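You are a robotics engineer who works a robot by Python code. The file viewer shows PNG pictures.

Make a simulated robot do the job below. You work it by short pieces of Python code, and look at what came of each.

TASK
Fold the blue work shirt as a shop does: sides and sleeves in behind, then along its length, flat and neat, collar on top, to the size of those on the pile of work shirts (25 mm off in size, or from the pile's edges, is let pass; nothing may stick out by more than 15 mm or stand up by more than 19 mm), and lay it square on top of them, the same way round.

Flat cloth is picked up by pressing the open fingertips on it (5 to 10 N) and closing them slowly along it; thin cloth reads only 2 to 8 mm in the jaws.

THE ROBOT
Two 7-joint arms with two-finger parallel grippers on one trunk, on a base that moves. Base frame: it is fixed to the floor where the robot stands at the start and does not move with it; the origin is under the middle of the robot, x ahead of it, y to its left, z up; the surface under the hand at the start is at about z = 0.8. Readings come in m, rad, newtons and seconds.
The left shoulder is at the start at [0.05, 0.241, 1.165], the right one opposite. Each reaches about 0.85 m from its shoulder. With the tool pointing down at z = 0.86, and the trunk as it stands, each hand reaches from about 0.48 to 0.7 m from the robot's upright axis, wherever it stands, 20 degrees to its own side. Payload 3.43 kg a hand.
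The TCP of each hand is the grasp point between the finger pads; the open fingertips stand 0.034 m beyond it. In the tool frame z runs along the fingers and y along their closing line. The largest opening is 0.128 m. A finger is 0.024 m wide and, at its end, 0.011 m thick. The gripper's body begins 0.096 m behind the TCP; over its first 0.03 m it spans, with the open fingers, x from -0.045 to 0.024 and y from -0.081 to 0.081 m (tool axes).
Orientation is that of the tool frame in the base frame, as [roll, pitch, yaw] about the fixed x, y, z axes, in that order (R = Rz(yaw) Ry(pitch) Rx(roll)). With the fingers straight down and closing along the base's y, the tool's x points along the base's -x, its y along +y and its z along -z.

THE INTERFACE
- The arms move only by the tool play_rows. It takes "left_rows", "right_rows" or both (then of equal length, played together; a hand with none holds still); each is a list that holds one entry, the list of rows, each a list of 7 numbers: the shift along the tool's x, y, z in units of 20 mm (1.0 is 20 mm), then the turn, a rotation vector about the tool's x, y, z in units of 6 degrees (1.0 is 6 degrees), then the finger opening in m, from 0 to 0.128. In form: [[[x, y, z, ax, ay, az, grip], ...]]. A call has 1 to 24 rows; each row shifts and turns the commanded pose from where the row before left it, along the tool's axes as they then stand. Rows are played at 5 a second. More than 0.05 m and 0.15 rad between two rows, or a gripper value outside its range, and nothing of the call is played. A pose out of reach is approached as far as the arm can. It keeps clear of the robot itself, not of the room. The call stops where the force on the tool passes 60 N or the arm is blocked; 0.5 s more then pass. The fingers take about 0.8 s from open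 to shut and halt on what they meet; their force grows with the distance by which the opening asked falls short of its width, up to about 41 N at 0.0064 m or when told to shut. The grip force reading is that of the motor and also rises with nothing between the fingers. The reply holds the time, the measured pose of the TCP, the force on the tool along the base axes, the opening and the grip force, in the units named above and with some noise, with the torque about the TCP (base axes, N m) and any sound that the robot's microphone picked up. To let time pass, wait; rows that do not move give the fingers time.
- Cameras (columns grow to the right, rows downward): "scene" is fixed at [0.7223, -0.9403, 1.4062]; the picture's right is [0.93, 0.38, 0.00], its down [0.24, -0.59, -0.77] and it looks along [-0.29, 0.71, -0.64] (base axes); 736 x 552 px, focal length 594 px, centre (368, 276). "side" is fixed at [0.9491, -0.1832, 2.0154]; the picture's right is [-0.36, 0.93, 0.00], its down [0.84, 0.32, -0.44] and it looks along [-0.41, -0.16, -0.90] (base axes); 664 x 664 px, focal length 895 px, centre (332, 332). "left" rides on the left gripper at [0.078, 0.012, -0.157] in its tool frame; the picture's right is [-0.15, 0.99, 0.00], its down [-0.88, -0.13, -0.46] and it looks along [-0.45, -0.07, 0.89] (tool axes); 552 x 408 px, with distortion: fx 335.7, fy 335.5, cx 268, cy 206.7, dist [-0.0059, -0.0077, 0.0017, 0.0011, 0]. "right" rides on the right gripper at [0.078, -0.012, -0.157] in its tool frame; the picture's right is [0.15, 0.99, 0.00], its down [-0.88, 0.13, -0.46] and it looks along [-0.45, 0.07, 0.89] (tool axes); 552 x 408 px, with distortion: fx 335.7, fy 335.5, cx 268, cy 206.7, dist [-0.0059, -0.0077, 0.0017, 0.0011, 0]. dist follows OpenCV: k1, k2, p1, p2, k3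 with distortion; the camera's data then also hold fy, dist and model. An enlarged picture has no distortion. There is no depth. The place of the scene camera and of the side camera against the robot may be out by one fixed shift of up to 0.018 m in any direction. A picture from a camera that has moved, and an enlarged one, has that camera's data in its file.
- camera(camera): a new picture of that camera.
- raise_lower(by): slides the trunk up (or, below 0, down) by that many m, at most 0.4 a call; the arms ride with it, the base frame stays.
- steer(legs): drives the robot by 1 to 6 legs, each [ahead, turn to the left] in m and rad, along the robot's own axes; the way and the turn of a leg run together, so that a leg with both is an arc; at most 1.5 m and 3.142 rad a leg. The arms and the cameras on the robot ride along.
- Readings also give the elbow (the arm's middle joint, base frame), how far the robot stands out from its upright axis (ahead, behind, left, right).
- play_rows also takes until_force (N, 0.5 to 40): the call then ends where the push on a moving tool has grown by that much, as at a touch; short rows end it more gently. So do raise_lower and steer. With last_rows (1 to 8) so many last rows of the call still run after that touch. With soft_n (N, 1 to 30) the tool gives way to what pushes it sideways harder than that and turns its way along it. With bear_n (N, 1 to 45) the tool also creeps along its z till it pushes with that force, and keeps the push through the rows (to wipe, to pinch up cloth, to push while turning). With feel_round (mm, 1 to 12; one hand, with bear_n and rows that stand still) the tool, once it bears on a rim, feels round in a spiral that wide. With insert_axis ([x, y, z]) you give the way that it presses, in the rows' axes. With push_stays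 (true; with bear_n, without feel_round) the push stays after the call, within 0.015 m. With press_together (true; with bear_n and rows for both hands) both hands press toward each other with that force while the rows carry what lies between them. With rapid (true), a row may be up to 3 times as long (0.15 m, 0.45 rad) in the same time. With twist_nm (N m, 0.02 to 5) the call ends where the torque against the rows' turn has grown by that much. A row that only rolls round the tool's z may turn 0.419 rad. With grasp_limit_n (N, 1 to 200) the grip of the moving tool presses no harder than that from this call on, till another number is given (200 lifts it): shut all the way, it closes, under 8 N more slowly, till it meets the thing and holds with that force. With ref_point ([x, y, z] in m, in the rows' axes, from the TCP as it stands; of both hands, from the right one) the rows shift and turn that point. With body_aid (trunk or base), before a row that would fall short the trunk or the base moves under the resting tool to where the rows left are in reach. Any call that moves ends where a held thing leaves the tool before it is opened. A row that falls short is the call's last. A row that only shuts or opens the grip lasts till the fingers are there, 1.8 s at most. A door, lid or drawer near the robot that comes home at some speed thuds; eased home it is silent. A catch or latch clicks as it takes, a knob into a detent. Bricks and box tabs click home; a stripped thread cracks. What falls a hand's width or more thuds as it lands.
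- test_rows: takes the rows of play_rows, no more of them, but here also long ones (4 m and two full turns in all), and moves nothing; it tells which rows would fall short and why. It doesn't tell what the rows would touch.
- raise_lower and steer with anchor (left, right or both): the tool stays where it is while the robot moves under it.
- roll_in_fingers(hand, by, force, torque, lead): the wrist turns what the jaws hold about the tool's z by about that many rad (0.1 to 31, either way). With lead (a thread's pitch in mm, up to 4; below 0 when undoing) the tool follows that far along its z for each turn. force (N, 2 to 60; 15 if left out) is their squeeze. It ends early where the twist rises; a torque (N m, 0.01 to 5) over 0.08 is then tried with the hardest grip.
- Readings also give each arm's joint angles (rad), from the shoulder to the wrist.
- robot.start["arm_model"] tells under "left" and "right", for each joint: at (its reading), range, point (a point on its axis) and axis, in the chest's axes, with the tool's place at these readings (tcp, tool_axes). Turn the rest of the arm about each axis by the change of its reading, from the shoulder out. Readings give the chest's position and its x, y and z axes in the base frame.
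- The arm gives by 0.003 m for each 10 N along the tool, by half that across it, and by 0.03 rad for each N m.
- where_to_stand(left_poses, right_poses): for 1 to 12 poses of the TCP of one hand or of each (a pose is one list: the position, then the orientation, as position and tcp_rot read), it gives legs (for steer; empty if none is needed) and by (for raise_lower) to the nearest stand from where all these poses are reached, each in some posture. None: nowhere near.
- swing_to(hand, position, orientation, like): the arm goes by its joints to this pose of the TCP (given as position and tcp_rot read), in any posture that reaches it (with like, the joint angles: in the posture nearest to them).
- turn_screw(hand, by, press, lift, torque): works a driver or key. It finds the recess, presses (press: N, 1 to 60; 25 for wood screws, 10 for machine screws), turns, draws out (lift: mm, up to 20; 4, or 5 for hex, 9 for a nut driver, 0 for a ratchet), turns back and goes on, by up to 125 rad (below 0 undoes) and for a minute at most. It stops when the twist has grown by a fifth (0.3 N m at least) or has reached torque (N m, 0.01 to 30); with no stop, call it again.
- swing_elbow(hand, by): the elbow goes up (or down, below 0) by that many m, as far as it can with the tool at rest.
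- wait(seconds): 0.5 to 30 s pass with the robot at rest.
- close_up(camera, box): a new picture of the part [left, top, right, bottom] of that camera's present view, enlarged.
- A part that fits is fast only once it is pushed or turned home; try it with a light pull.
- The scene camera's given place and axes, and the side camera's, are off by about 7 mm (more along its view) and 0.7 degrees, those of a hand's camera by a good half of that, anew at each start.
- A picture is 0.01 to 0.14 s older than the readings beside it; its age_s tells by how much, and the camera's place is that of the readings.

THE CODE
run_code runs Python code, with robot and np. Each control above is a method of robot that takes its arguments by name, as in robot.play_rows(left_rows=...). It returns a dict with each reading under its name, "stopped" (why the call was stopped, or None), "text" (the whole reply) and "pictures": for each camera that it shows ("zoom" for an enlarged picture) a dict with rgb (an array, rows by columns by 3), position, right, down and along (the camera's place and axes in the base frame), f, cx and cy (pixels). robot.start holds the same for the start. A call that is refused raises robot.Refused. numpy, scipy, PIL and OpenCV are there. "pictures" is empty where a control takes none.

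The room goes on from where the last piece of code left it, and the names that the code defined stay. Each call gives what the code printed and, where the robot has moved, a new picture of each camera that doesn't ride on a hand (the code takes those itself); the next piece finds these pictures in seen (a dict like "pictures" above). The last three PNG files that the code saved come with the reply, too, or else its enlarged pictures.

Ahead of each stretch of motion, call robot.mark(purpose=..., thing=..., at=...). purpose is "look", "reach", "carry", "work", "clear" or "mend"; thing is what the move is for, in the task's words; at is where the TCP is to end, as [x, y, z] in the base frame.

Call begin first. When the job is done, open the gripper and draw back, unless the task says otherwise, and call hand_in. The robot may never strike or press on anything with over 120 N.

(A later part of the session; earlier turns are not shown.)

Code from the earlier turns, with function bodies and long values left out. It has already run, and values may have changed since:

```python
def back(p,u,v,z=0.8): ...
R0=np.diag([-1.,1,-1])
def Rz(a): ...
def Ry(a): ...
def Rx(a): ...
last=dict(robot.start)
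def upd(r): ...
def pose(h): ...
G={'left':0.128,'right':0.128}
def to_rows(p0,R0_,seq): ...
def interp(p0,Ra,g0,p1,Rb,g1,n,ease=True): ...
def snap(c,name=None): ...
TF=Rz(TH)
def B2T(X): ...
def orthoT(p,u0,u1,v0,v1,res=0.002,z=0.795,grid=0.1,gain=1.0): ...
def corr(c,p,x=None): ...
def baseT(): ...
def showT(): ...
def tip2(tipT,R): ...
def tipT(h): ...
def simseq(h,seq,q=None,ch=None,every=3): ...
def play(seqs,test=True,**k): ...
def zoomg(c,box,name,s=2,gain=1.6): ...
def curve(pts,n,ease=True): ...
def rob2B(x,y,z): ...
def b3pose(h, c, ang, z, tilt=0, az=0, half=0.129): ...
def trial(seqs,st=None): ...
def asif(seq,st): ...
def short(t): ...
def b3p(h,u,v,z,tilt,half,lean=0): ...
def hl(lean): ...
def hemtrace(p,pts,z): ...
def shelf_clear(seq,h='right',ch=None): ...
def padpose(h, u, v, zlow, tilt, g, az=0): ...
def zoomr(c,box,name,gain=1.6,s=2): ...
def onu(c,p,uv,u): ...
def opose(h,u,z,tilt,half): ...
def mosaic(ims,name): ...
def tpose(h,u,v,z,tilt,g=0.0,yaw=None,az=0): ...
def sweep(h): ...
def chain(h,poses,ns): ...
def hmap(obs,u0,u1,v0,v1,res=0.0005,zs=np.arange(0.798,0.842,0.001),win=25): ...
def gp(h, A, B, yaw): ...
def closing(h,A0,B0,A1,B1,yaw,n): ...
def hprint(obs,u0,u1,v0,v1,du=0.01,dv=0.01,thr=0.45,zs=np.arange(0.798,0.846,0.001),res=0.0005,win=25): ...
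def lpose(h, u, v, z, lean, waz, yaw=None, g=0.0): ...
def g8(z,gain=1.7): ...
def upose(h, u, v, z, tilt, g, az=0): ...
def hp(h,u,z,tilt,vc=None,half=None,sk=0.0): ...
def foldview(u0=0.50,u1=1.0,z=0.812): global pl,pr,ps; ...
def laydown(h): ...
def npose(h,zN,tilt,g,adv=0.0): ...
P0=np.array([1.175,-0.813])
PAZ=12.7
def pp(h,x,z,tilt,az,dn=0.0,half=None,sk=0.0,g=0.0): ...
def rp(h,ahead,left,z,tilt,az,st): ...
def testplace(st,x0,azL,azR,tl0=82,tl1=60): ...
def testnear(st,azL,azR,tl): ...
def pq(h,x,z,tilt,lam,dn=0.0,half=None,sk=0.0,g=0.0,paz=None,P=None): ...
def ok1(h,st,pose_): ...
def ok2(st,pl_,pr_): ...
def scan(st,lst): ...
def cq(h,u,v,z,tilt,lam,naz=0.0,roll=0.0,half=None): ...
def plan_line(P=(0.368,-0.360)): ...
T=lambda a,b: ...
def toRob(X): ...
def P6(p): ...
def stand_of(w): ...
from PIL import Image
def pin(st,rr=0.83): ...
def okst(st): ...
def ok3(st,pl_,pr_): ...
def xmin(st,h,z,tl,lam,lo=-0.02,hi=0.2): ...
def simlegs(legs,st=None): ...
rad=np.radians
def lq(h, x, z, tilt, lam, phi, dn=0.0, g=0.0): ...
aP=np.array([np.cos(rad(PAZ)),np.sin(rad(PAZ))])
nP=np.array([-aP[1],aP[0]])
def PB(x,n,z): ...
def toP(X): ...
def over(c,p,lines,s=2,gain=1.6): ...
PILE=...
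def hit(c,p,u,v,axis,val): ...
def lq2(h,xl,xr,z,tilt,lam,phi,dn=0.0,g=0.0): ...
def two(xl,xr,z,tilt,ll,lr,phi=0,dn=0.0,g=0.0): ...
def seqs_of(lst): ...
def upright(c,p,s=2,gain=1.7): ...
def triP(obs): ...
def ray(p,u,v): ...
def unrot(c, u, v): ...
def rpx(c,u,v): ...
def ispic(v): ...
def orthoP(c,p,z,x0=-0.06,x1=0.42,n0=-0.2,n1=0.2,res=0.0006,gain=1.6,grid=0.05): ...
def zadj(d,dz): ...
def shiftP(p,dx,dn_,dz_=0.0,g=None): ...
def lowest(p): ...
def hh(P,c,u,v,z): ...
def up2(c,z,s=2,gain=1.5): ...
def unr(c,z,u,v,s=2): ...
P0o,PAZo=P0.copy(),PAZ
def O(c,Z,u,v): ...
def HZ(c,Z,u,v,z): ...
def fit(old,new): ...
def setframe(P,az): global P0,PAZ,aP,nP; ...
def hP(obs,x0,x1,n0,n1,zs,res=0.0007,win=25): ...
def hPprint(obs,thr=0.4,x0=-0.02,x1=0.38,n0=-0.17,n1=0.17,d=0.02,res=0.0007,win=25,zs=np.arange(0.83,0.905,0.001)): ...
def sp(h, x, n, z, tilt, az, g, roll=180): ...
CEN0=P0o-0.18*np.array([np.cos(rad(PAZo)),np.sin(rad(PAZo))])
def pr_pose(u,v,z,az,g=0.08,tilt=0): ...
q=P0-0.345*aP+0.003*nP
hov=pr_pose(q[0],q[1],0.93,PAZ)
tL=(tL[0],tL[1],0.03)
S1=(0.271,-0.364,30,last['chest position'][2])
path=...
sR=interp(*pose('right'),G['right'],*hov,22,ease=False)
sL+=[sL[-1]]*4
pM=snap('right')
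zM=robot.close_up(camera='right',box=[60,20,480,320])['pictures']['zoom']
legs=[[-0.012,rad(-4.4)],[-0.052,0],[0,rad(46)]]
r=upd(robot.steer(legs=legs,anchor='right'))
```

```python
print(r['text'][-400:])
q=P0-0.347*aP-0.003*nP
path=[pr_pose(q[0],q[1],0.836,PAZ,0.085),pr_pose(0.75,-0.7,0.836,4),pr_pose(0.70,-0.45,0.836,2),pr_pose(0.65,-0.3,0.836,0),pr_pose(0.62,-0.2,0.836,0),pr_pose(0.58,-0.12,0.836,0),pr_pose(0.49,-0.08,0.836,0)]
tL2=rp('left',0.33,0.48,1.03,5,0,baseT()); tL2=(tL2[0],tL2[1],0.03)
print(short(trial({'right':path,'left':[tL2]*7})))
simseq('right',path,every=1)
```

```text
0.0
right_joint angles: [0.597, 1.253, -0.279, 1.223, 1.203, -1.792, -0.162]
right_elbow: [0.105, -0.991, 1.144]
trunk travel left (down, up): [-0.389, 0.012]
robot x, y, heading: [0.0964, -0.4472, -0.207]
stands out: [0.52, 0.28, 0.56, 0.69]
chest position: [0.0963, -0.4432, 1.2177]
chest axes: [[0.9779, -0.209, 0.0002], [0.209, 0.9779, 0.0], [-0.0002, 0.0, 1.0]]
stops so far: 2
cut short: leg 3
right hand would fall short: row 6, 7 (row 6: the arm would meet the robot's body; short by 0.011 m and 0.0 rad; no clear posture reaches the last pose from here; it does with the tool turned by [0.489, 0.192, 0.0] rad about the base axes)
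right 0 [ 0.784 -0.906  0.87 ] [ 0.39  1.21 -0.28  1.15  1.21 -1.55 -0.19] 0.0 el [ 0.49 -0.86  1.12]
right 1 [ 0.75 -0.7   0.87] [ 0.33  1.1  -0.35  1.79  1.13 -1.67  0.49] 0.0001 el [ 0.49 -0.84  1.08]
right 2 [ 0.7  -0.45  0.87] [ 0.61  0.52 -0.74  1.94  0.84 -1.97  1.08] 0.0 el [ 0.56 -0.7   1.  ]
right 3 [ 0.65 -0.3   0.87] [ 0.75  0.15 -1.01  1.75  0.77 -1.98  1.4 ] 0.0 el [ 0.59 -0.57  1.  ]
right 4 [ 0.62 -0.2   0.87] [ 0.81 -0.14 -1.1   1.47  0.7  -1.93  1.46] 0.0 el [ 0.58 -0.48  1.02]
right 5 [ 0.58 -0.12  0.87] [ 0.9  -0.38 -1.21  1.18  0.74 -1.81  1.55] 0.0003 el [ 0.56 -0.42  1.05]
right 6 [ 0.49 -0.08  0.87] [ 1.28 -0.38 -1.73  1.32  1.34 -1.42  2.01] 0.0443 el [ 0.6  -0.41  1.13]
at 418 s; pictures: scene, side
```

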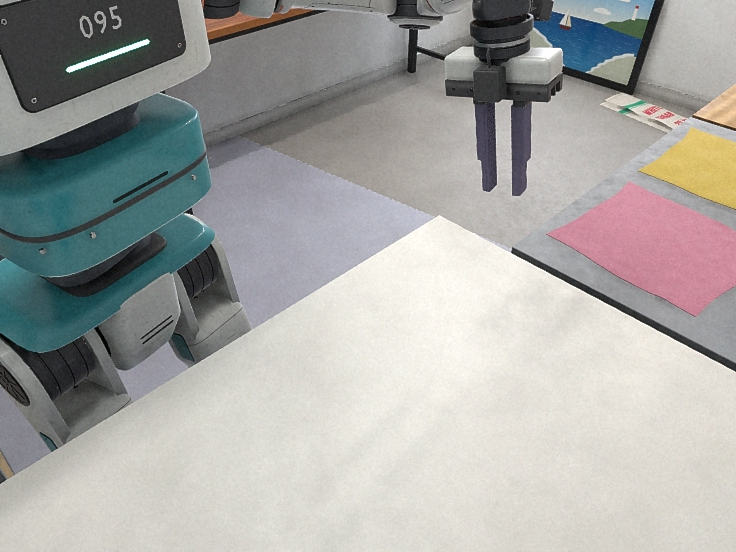

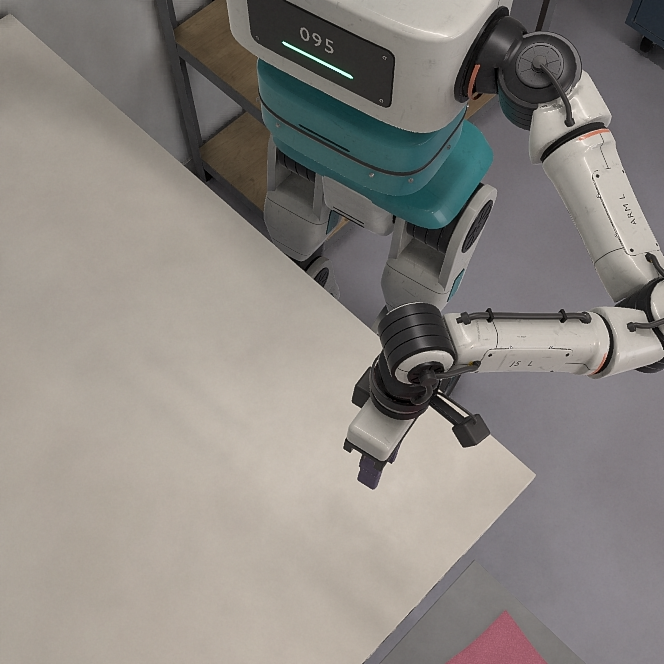

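```python
dwn=pr_pose(q[0],q[1],0.840,PAZ,0.085)
r=play({'right':chain('right',[dwn],[6])}); showT()
r=play({'right':[(*pose('right'),0.085)]*5},bear_n=16); showT()
pN0=snap('right')
z0=tipT('right')[2]
pts=[(q[0],q[1],z0,PAZ),(0.765,-0.80,z0,5),(0.75,-0.72,z0,4)]
r=play({'right':[pr_pose(u,v,z,az,0.085) for u,v,z,az in curve(pts,10)]},bear_n=16); showT()
pN=snap('right'); mosaic([g8(pN0,1.5),g8(pN,1.5)],'a.png')
```

```text
t 419.9 stopped None base (np.float64(0.27), np.float64(-0.369), np.float64(12.1)) chest z 1.2177 out [0.52, 0.28, 0.56, 0.7]
  left [0.6708 0.0273 1.0334] z [ 0.17  0.03 -0.98] y [0.96 0.2  0.18] F [-3.6  2.5  0.6] w 0.0297 gf 0.1 el [0.39 0.16 1.16] q [ 1.18  0.99 -0.91  1.88  1.33 -1.82 -0.8 ]
  right [ 0.784  -0.9066  0.8734] z [-0. -0. -1.] y [-0.1  1.  -0. ] F [ 0.1 -0.6  0.5] w 0.0841 gf 0.2 el [ 0.49 -0.86  1.12] q [ 0.39  1.21 -0.27  1.15  1.2  -1.57 -0.19]
t 421.1 stopped None base (np.float64(0.27), np.float64(-0.369), np.float64(12.1)) chest z 1.2178 out [0.52, 0.28, 0.56, 0.7]
  left [0.6698 0.0283 1.0331] z [ 0.18  0.03 -0.98] y [0.96 0.21 0.18] F [-3.2  2.5  0.9] w 0.0297 gf 0.1 el [0.39 0.16 1.16] q [ 1.18  0.99 -0.91  1.88  1.33 -1.82 -0.8 ]
  right [ 0.7839 -0.9066  0.869 ] z [ 0. -0. -1.] y [-0.1  1.  -0. ] F [-2.2  1.  16.1] w 0.0841 gf 0.1 el [ 0.49 -0.86  1.12] q [ 0.4   1.2  -0.27  1.13  1.2  -1.56 -0.2 ]
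t 423.7 stopped None base (np.float64(0.27), np.float64(-0.369), np.float64(12.1)) chest z 1.2177 out [0.52, 0.28, 0.56, 0.59]
  left [0.67   0.0274 1.0337] z [ 0.18  0.03 -0.98] y [0.96 0.2  0.18] F [-3.1  2.5  1. ] w 0.0297 gf 0.1 el [0.39 0.16 1.16] q [ 1.18  0.99 -0.91  1.88  1.33 -1.82 -0.8 ]
  right [ 0.7515 -0.7235  0.8691] z [ 0.  0. -1.] y [-0.06  1.    0.  ] F [ 1.6 -7.  15.3] w 0.0833 gf 0.0 el [ 0.48 -0.85  1.09] q [ 0.27  1.13 -0.3   1.75  1.15 -1.64  0.44]
at 424 s; pictures: scene, side, a.png
```

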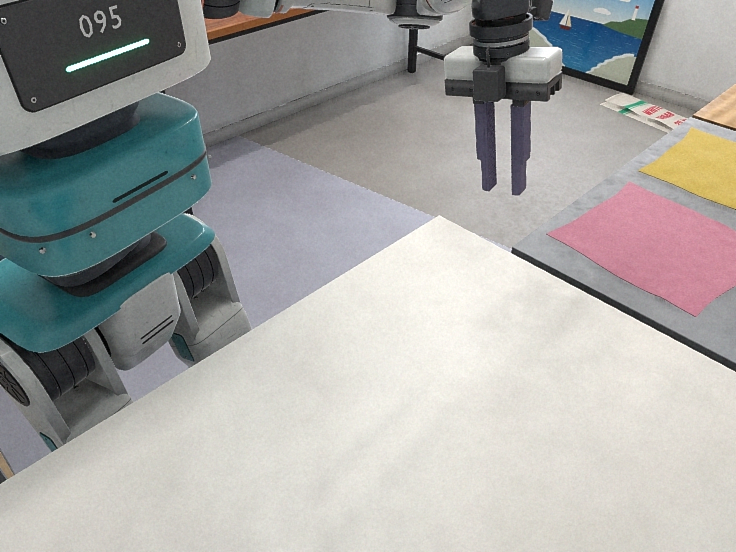

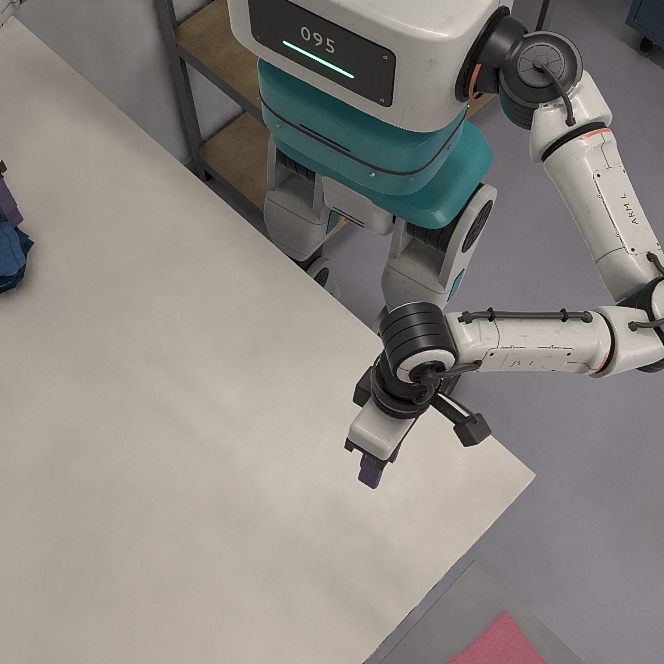

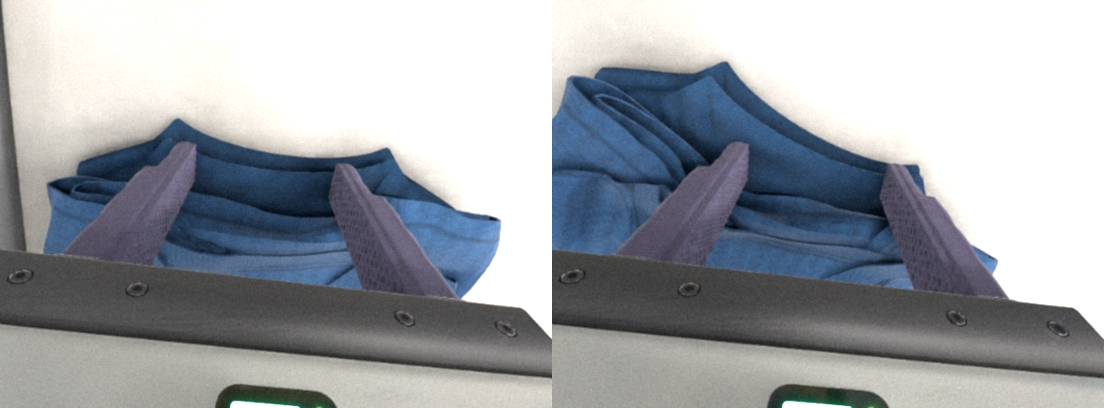

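```python
t=tipT('right')
s=chain('right',[pr_pose(t[0],t[1],0.875,4,0.085),tpose('right',0.80,-0.86,0.99,15,0.11,60,-20)],[3,9])
r=play({'right':s}); showT()
pO=snap('right'); pOs=snap('side')
Image.fromarray(g8(pO,1.5)).resize((1104,816)).save('a.png')
Image.fromarray(orthoT(corr('right',pO),0.6,1.2,-1.08,-0.5,0.0007,0.803,0.05,1.6)).save('b.png')
```

```text
t 426.8 stopped None base (np.float64(0.27), np.float64(-0.369), np.float64(12.1)) chest z 1.218 out [0.52, 0.28, 0.56, 0.65]
  left [0.6708 0.0273 1.0336] z [ 0.17  0.03 -0.98] y [0.96 0.2  0.18] F [-2.4  1.9  1. ] w 0.0297 gf 0.0 el [0.39 0.16 1.16] q [ 1.18  0.99 -0.91  1.88  1.33 -1.82 -0.8 ]
  right [ 0.7909 -0.8533  1.0147] z [ 0.24 -0.09 -0.97] y [-0.84  0.48 -0.25] F [0.6 0.1 0.3] w 0.1111 gf 0.0 el [ 0.44 -0.89  1.26] q [ 0.21  1.72 -0.28  1.66  1.56 -1.29 -0.77]
at 427 s; pictures: scene, side, a.png, b.png
```

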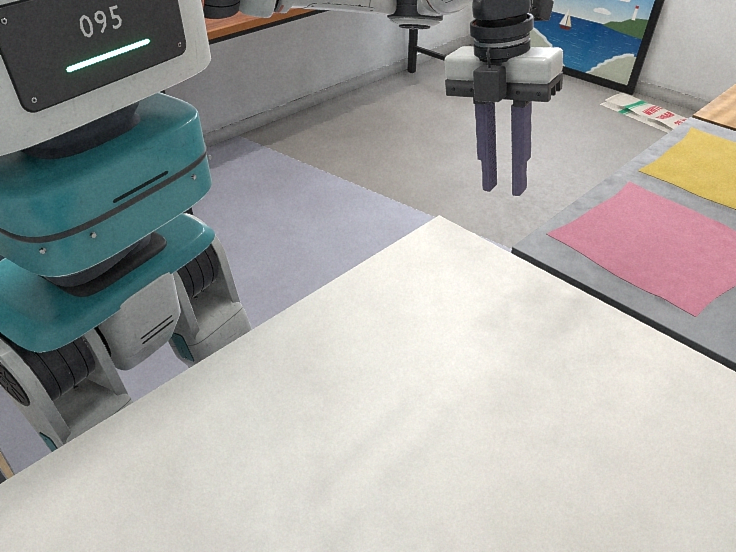

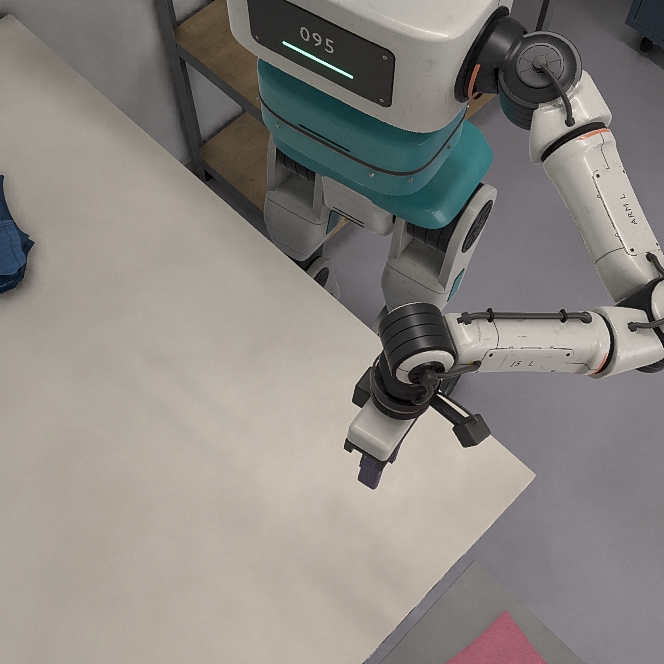

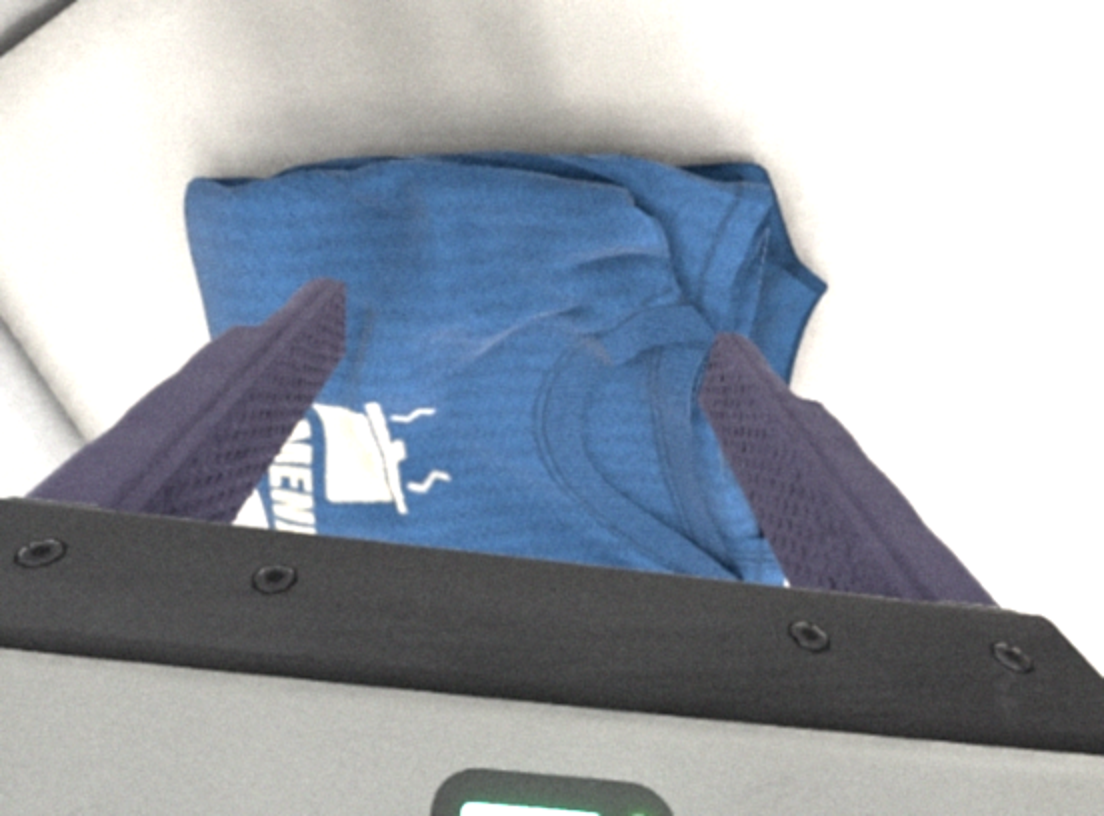

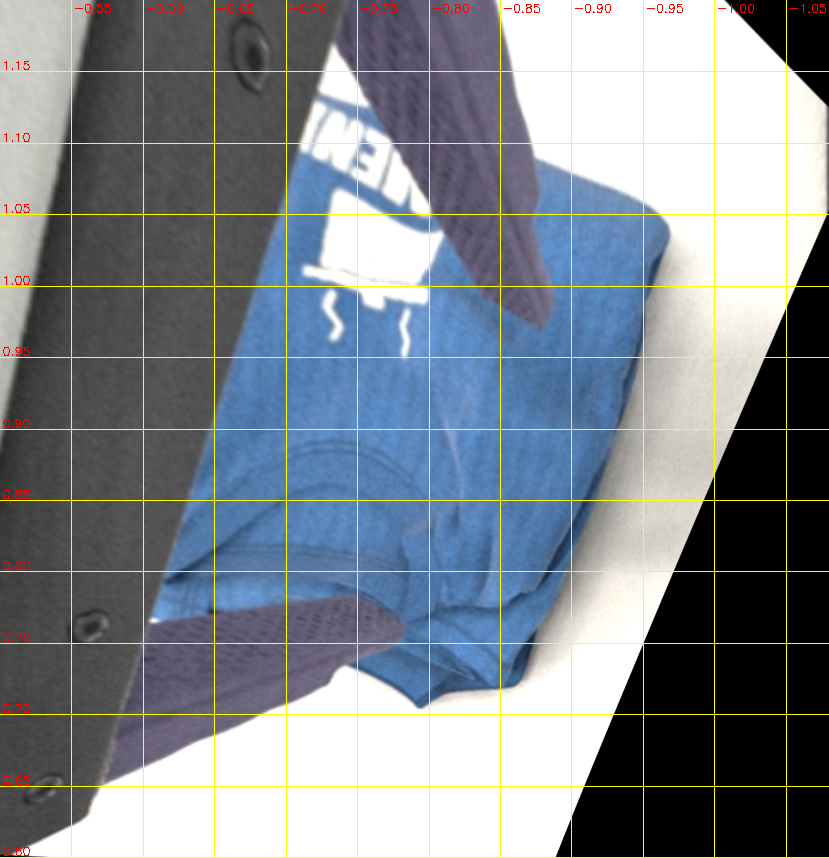

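```python
def pushR(cu,cv,az,z=0.813,gap=0.0,lean=8,off=0.02,g=0.11):
    a=np.array([np.cos(rad(az)),np.sin(rad(az))]); n=np.array([-a[1],a[0]])
    t=np.array([cu,cv])+off*a-(0.139+0.012+gap)*n
    return tpose('right',t[0],t[1],z,lean,g,az+90,az+90)
c0=(0.897,-0.788,-20)
app=chain('right',[pushR(*c0,z=0.90,gap=0.025),pushR(*c0,gap=0.025)],[6,4])
pts=[(0.897-0.025*0.342,-0.788-0.025*0.94,0,-20),(0.897,-0.788,0,-20),(0.895,-0.68,0,-13),(0.87,-0.52,0,-5),(0.835,-0.36,0,-1),(0.805,-0.22,0,0),(0.78,-0.08,0,0)]
psh=[pushR(u,v,az) for u,v,_,az in curve(pts,24)]
print(short(trial({'right':app}))); print(short(trial({'right':app[3::3]+psh[1::2]})))
print([B2T(p+R@[0.078,-0.012,-0.157]).round(3)[1] for p,R,g in app])
qq=simseq('right',app+psh,every=6)
```

```text
right hand would fall short: row 6, 8, 9 (row 6: the arm is stretched; short by 0.013 m and 0.035 rad; no clear posture reaches the last pose from here; it does with the base 0.2 m ahead and 0.0 to the left; it does with the tool turned by [-0.367, -0.367, -0.07] rad about the base axes)
right hand would fall short: row 2, 3, 4 (row 2: the arm is stretched; short by 0.016 m and 0.035 rad; another posture of the arm reaches the last pose)
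[np.float64(-0.932), np.float64(-0.958), np.float64(-0.989), np.float64(-1.019), np.float64(-1.045), np.float64(-1.062), np.float64(-1.062), np.float64(-1.062), np.float64(-1.062), np.float64(-1.062)]
right 0 [ 0.799 -0.867  1.005] [ 0.17  1.6  -0.15  1.56  1.5  -1.39 -0.87] 0.0002 el [ 0.45 -0.89  1.23]
right 5 [ 0.854 -0.965  0.934] [ 1.41  0.92 -0.43  0.05  0.69 -1.53 -1.92] 0.0103 el [ 0.61 -0.79  1.2 ]
right 6 [ 0.854 -0.965  0.916] [ 1.38  0.91 -0.32  0.05  0.6  -1.49 -1.94] 0.0115 el [ 0.61 -0.79  1.2 ]
right 7 [ 0.854 -0.965  0.89 ] [ 1.35  0.89 -0.24  0.05  0.54 -1.42 -1.96] 0.0141 el [ 0.61 -0.78  1.19]
right 8 [ 0.854 -0.965  0.864] [ 1.28  0.89 -0.19  0.05  0.55 -1.39 -1.96] 0.018 el [ 0.61 -0.78  1.18]
right 9 [ 0.854 -0.965  0.847] [ 1.18  0.88 -0.18  0.05  0.6  -1.39 -1.95] 0.0223 el [ 0.6  -0.78  1.16]
right 10 [ 0.86  -0.951  0.847] [ 1.23  0.86 -0.19  0.05  0.58 -1.37 -1.94] 0.0183 el [ 0.61 -0.78  1.17]
right 11 [ 0.863 -0.933  0.847] [ 1.22  0.84 -0.16  0.05  0.56 -1.37 -1.9 ] 0.0105 el [ 0.61 -0.77  1.16]
right 12 [ 0.865 -0.911  0.847] [ 1.15  0.82 -0.14  0.13  0.58 -1.43 -1.85] 0.0031 el [ 0.61 -0.77  1.15]
right 18 [ 0.88  -0.718  0.847] [ 0.7   0.62 -0.08  1.03  0.67 -1.76 -1.47] 0.0 el [ 0.58 -0.73  1.04]
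right 24 [ 0.846 -0.484  0.847] [ 0.67  0.27 -0.28  1.34  0.54 -1.86 -1.1 ] 0.0 el [ 0.58 -0.63  0.99]
right 30 [ 0.809 -0.291  0.847] [ 0.77 -0.09 -0.47  1.14  0.39 -1.78 -0.84] 0.0 el [ 0.58 -0.51  1.01]
right 33 [ 0.8   -0.236  0.847] [ 0.84 -0.21 -0.51  0.98  0.35 -1.71 -0.79] 0.0 el [ 0.58 -0.47  1.03]
at 427 s; pictures: scene, side
```

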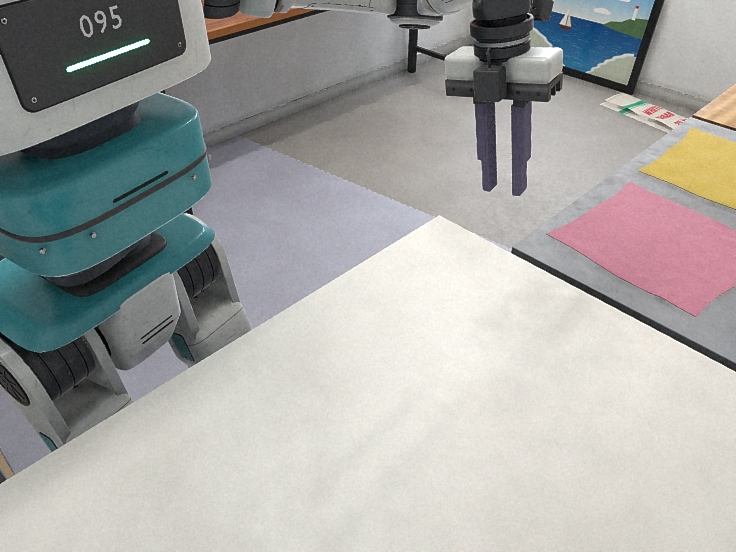

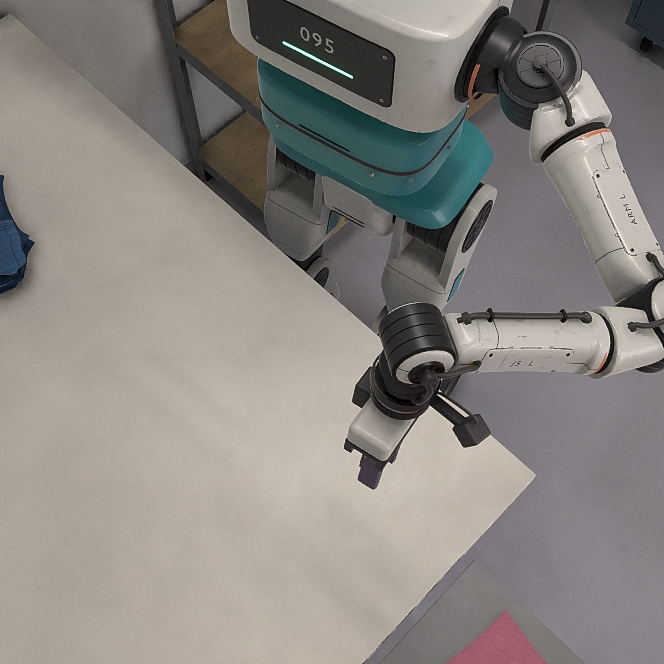

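```python
def pushR(cu,cv,az,z=0.815,gap=0.0,lean=0,off=0.018,g=0.11,tilt=6):
    a=np.array([np.cos(rad(az)),np.sin(rad(az))]); n=np.array([-a[1],a[0]])
    t=np.array([cu,cv])+off*a-(0.139+0.012+gap)*n
    R=TF@Rz(az)@Ry(-tilt)@Rx(lean)@Rz(90)@R0
    return tip2([t[0],t[1],z],R),R,g
app=chain('right',[pushR(*c0,z=0.90,gap=0.022),pushR(*c0,gap=0.022)],[6,4])
pts=[(0.897-0.022*0.342,-0.788-0.022*0.94,0,-20,0),(0.897,-0.788,0,-20,0),(0.895,-0.68,0,-13,6),(0.87,-0.52,0,-5,12),(0.835,-0.36,0,-1,12),(0.805,-0.22,0,0,12),(0.78,-0.08,0,0,12)]
psh=[pushR(u,v,az,lean=l) for u,v,_,az,l in curve(pts,24)]
print((TF.T@psh[-1][1][:,2]).round(2))
t1=trial({'right':app}); t2=trial({'right':app[3::3]+psh[1::2]}); print(short(t1),short(t2))
print([B2T(p+R@[0.078,-0.012,-0.157]).round(3)[1] for p,R,g in app][-1])
if t1.startswith('every') and t2.startswith('every'):
    r=play({'right':app}); showT(); pa_=snap('right')
    r=play({'right':psh[:10]}); showT(); pb_=snap('right')
    mosaic([g8(pa_,1.5),g8(pb_,1.5)],'a.png')
```

```text
[ 0.1   0.21 -0.97]
every row is in reach every row is in reach
-1.027
t 429.3 stopped None base (np.float64(0.27), np.float64(-0.369), np.float64(12.1)) chest z 1.2184 out [0.52, 0.28, 0.56, 0.78]
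  left [0.6707 0.0273 1.0335] z [ 0.17  0.03 -0.98] y [0.96 0.2  0.18] F [-3.1  1.7  1. ] w 0.0297 gf 0.1 el [0.39 0.16 1.16] q [ 1.18  0.99 -0.91  1.88  1.33 -1.81 -0.8 ]
  right [ 0.8522 -0.9547  0.8484] z [ 0.1  -0.04 -0.99] y [-0.94  0.33 -0.11] F [ 0.4 -0.5  0.3] w 0.1111 gf 0.0 el [ 0.56 -0.81  1.12] q [ 0.85  0.98 -0.42  0.55  0.95 -1.4  -1.65]
t 431.7 stopped None base (np.float64(0.27), np.float64(-0.369), np.float64(12.1)) chest z 1.2184 out [0.6, 0.28, 0.56, 0.56]
  left [0.6706 0.0271 1.0335] z [ 0.17  0.03 -0.98] y [0.96 0.2  0.18] F [-3.   2.2  1.1] w 0.0297 gf 0.0 el [0.39 0.16 1.16] q [ 1.18  0.99 -0.91  1.88  1.33 -1.81 -0.8 ]
  right [ 0.8717 -0.6797  0.8499] z [ 0.12  0.2  -0.97] y [-0.99  0.1  -0.11] F [ 0.  -2.   2.7] w 0.1091 gf 0.1 el [ 0.55 -0.78  1.05] q [ 0.61  0.83 -0.38  1.28  1.06 -1.53 -1.24]
at 432 s; pictures: scene, side, a.png
```

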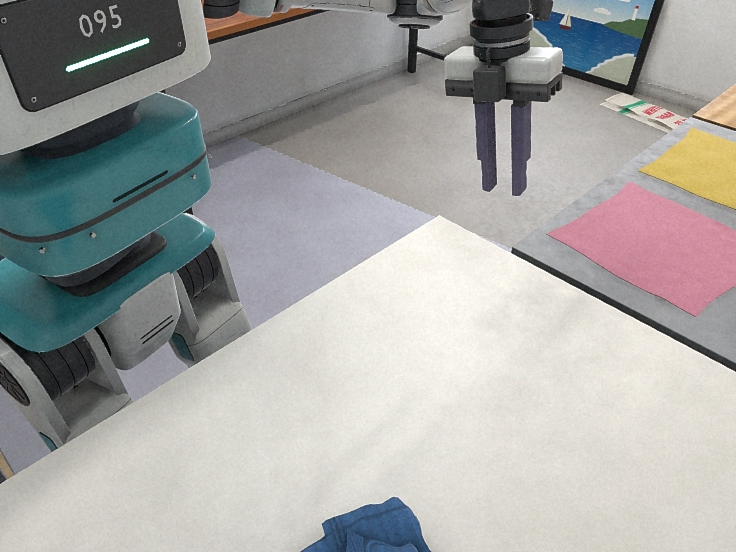

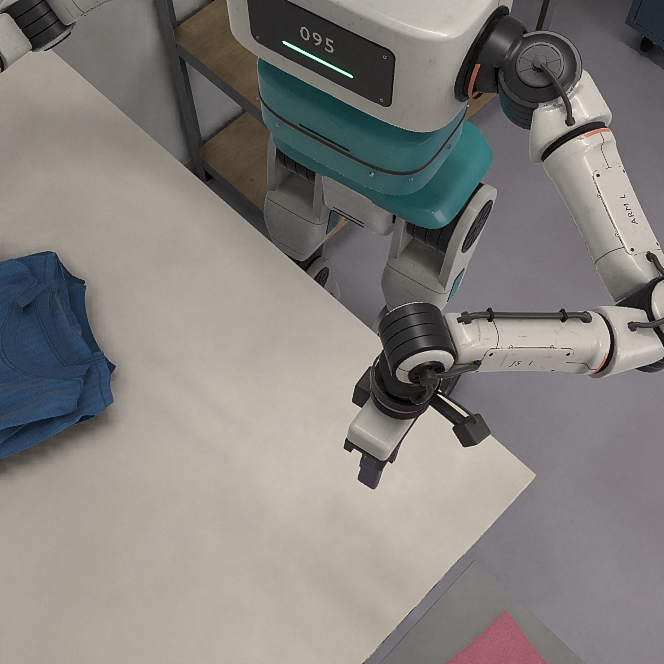

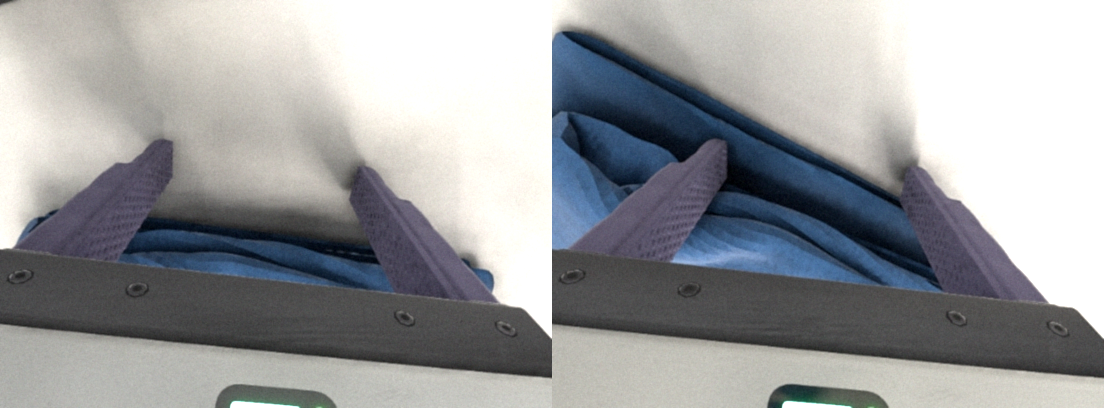

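```python
z1=zoomg('right',[0,10,420,310],'a.png',s=2.2,gain=1.8)
z2=zoomg('side',[0,230,240,470],'b.png',s=1.5,gain=2.0)
print(last['right_wrist_torque'])
p,R=pose('right')
for sg in(1,-1): print(B2T(p+R@[0,sg*0.06,0.034]).round(3))
Image.fromarray(orthoT(corr('side',snap('side')),0.6,1.1,-0.8,-0.3,0.0007,0.803,0.05,2.0)).save('c.png')
```

```text
[0.17, -0.22, 0.18]
[ 0.817 -0.667  0.81 ]
[ 0.935 -0.679  0.823]
at 432 s; pictures: a.png, b.png, c.png
```

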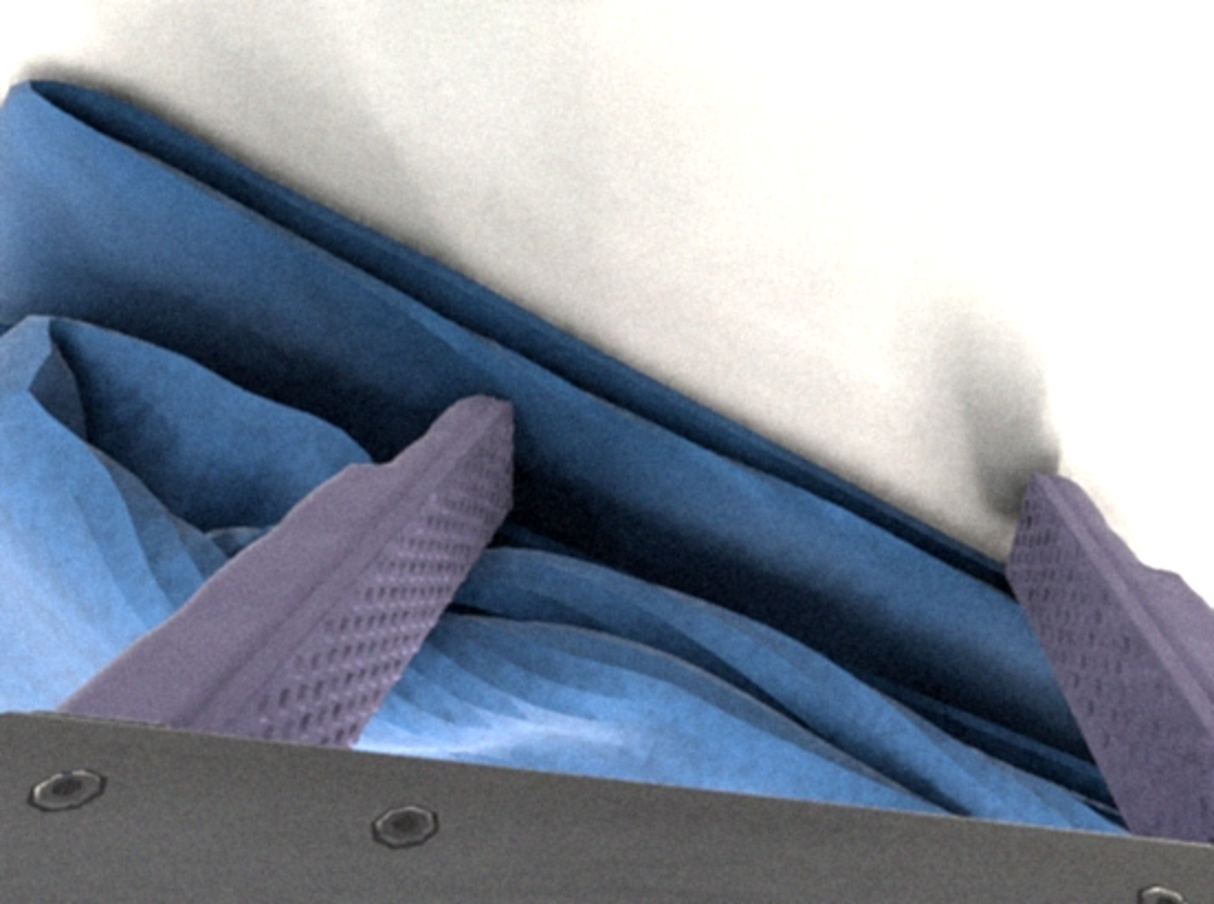

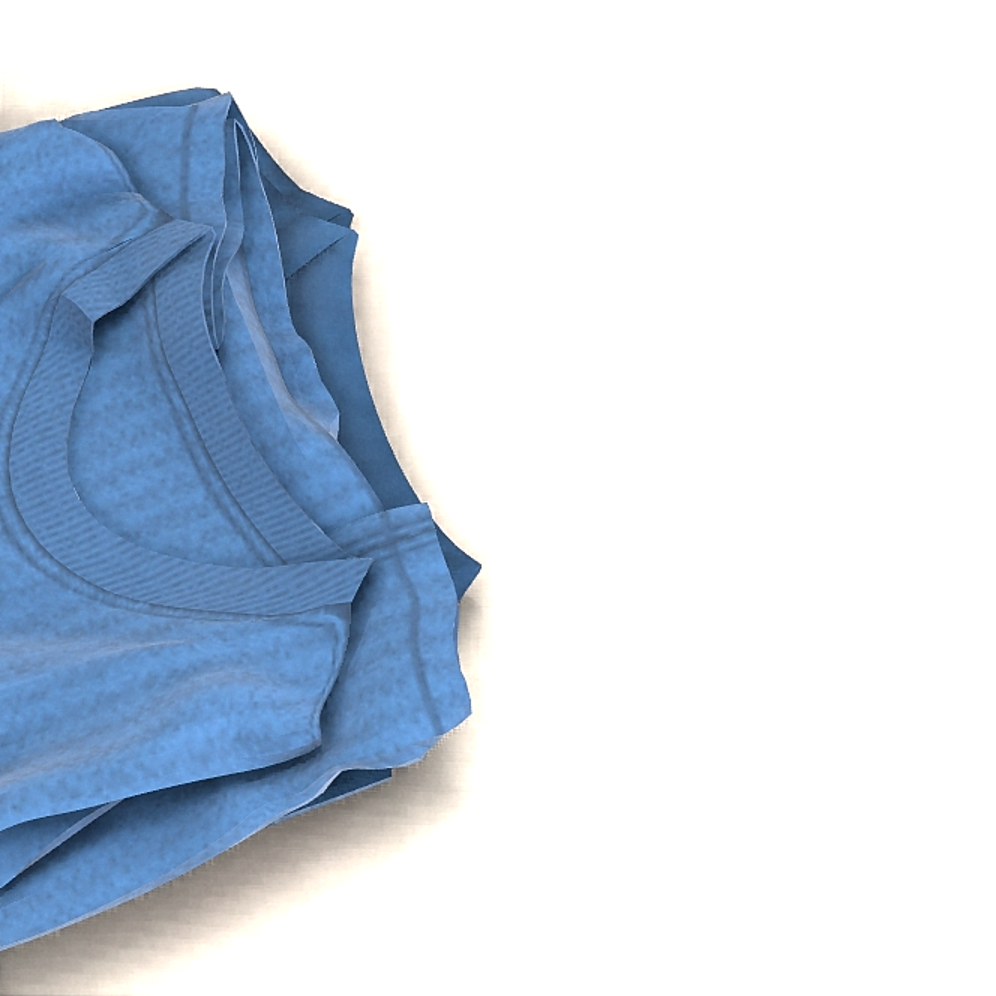

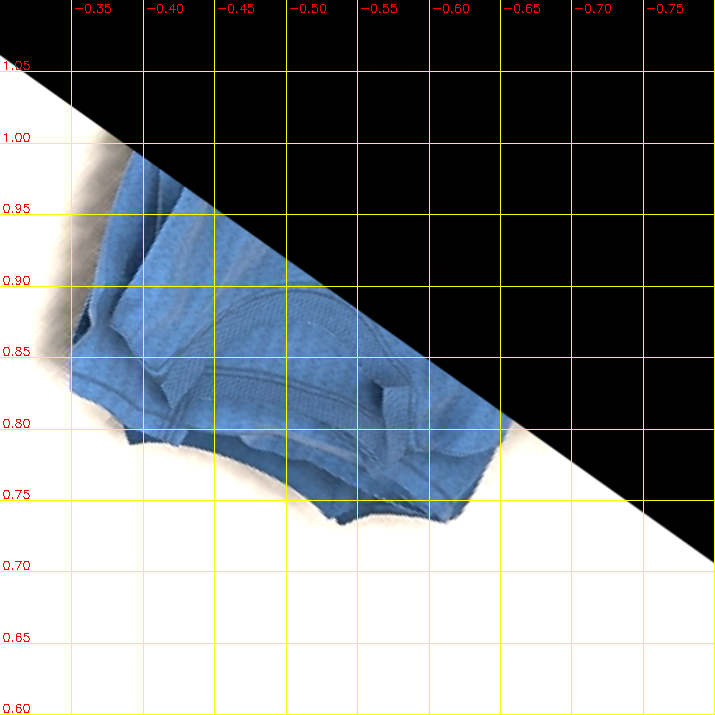

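```python
zc=corr('right',z1)
A=B2T(back(zc,30/2.2,83/2.2,0.810)); B=B2T(back(zc,1005/2.2,580/2.2,0.806)); print(A.round(3),B.round(3))
azl=np.degrees(np.arctan2(A[1]-B[1],A[0]-B[0])); print(azl)
a=np.array([np.cos(rad(azl)),np.sin(rad(azl))]); n=np.array([-a[1],a[0]])
cl=A[:2]-0.178*a+0.137*n; print('lower centre',cl)
p,R=pose('right')
s=[(p+TF@np.r_[-0.03*n,0.004],R,0.11),(p+TF@np.r_[-0.062*n,0.008],R,0.11)]
s+=interp(*s[-1],*pushR(*cl,azl,z=0.808,gap=0.016,tilt=0,lean=4,off=0.025),5)
pts=[(cl[0]-0.016*n[0],cl[1]-0.016*n[1],0,azl,4),(cl[0],cl[1],0,azl,4),(cl[0]+0.008,cl[1]+0.10,0,azl*0.55,4),(cl[0]-0.01,-0.32,0,azl*0.2,4),(cl[0]-0.035,-0.2,0,-1,4),(cl[0]-0.06,-0.08,0,0,4)]
psh=[pushR(u,v,az,lean=l,z=0.808,tilt=0,off=0.025) for u,v,_,az,l in curve(pts,20)]
t1=trial({'right':s+psh[1::2]}); print(short(t1))
```

```text
[ 1.018 -0.742  0.81 ] [ 0.819 -0.65   0.806]
-24.894608781595892
lower centre [ 0.91417271 -0.54268498]
right hand would fall short: row 16, 17 (row 16: the arm is stretched; short by 0.024 m and 0.0 rad; no clear posture reaches the last pose from here; it does with the base 0.1 m ahead and 0.0 to the left; it does with the tool turned by [-0.209, -0.471, -0.035] rad about the base axes)
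at 432 s; pictures: scene, side
```

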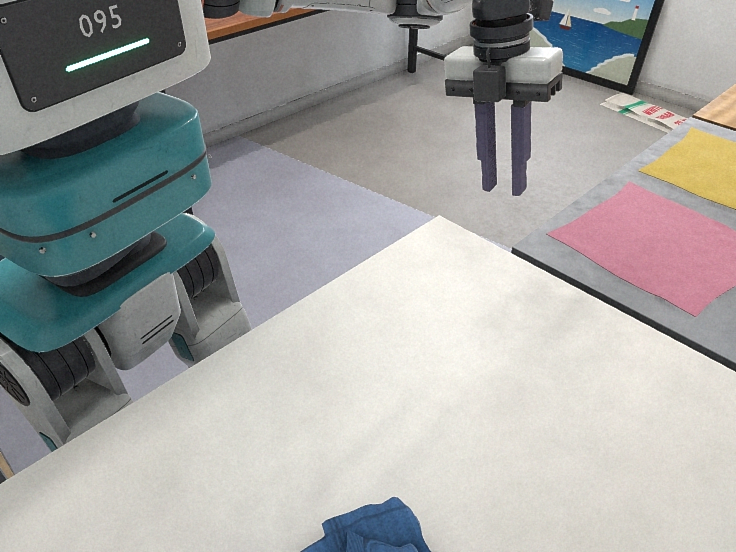

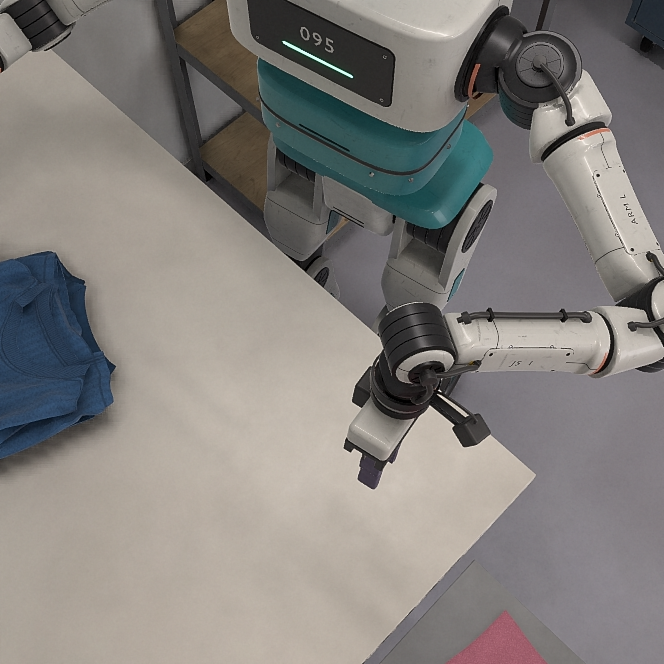

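```python
pts=[(cl[0]-0.016*n[0],cl[1]-0.016*n[1],0,azl,4),(cl[0],cl[1],0,azl,4),(cl[0]+0.008,cl[1]+0.10,0,azl*0.55,8),(cl[0]-0.012,-0.32,0,azl*0.2,13),(cl[0]-0.042,-0.2,0,-1,18),(cl[0]-0.072,-0.085,0,0,21)]
psh=[pushR(u,v,az,lean=l,z=0.8095,tilt=0,off=0.03) for u,v,_,az,l in curve(pts,20)]
t1=trial({'right':s+psh[1::2]}); print(short(t1))
if t1.startswith('every'):
    r=play({'right':s}); pa_=snap('right')
    r=play({'right':psh[:9]}); showT(); pb_=snap('right')
    mosaic([g8(pa_,1.5),g8(pb_,1.5)],'a.png')
```

```text
every row is in reach
t 435.9 stopped None base (np.float64(0.27), np.float64(-0.369), np.float64(12.1)) chest z 1.2176 out [0.68, 0.28, 0.56, 0.42]
  left [0.6708 0.0271 1.0336] z [ 0.17  0.03 -0.98] y [0.96 0.2  0.18] F [-3.   2.   0.4] w 0.0297 gf 0.1 el [0.39 0.16 1.16] q [ 1.18  0.98 -0.91  1.88  1.33 -1.82 -0.8 ]
  right [ 0.9205 -0.5098  0.8435] z [ 0.03  0.2  -0.98] y [-0.99  0.12 -0.  ] F [-1.  -1.2  1.7] w 0.1091 gf 0.0 el [ 0.63 -0.65  1.06] q [ 0.95  0.41 -0.6   0.9   0.89 -1.56 -1.08]
at 436 s; pictures: scene, side, a.png
```

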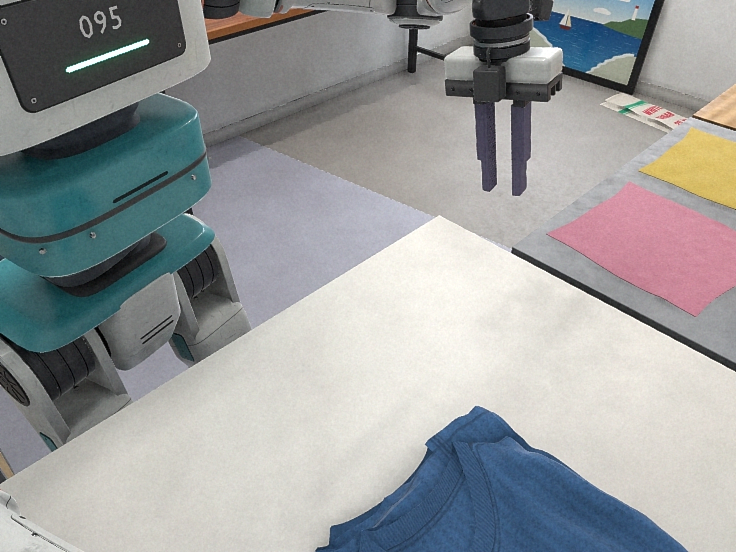

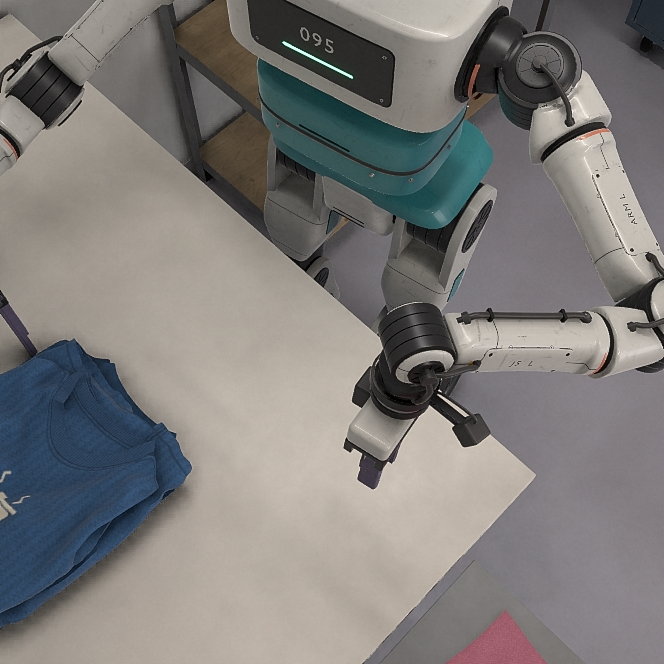

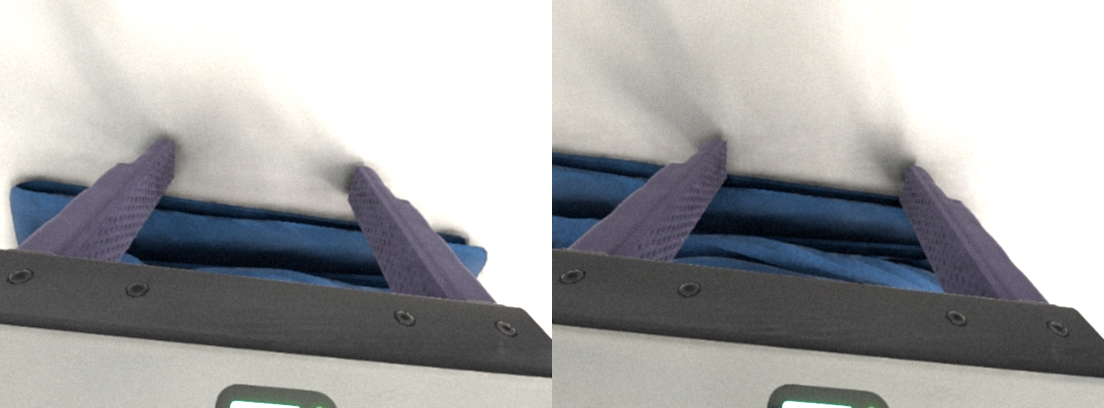

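```python
p,R,g=psh[-1]
up=[(p+TF@np.array([0,-0.012,0.004]),R,g),(p+TF@np.array([-0.005,-0.03,0.03]),R,0.10)]
tR=rp('right',0.46,-0.20,1.0,10,0,baseT()); tR=(tR[0],tR[1],0.05)
r=play({'right':psh[9:]+up+interp(*up[-1],*tR,11)}); showT()
ps=snap('side'); pc=snap('scene')
Image.fromarray(orthoT(corr('side',ps),0.55,1.15,-0.35,0.2,0.0007,0.82,0.05,2.0)).save('a.png')
z=zoomg('scene',[380,270,736,540],'b.png',s=1.6,gain=1.7)
```

```text
t 441.5 stopped None base (np.float64(0.27), np.float64(-0.369), np.float64(12.1)) chest z 1.2176 out [0.52, 0.28, 0.56, 0.52]
  left [0.6707 0.0273 1.0335] z [ 0.17  0.03 -0.98] y [0.96 0.2  0.18] F [-2.7 -0.4  0.7] w 0.0297 gf 0.0 el [0.39 0.16 1.16] q [ 1.18  0.99 -0.91  1.88  1.33 -1.82 -0.8 ]
  right [ 0.7555 -0.4705  1.0328] z [ 0.17  0.03 -0.99] y [-0.96 -0.21 -0.17] F [ 0.5 -0.6  0.9] w 0.0497 gf 0.2 el [ 0.63 -0.75  1.17] q [ 1.33  0.8  -1.12  1.97  1.36 -1.82 -0.5 ]
at 442 s; pictures: scene, side, a.png, b.png
```

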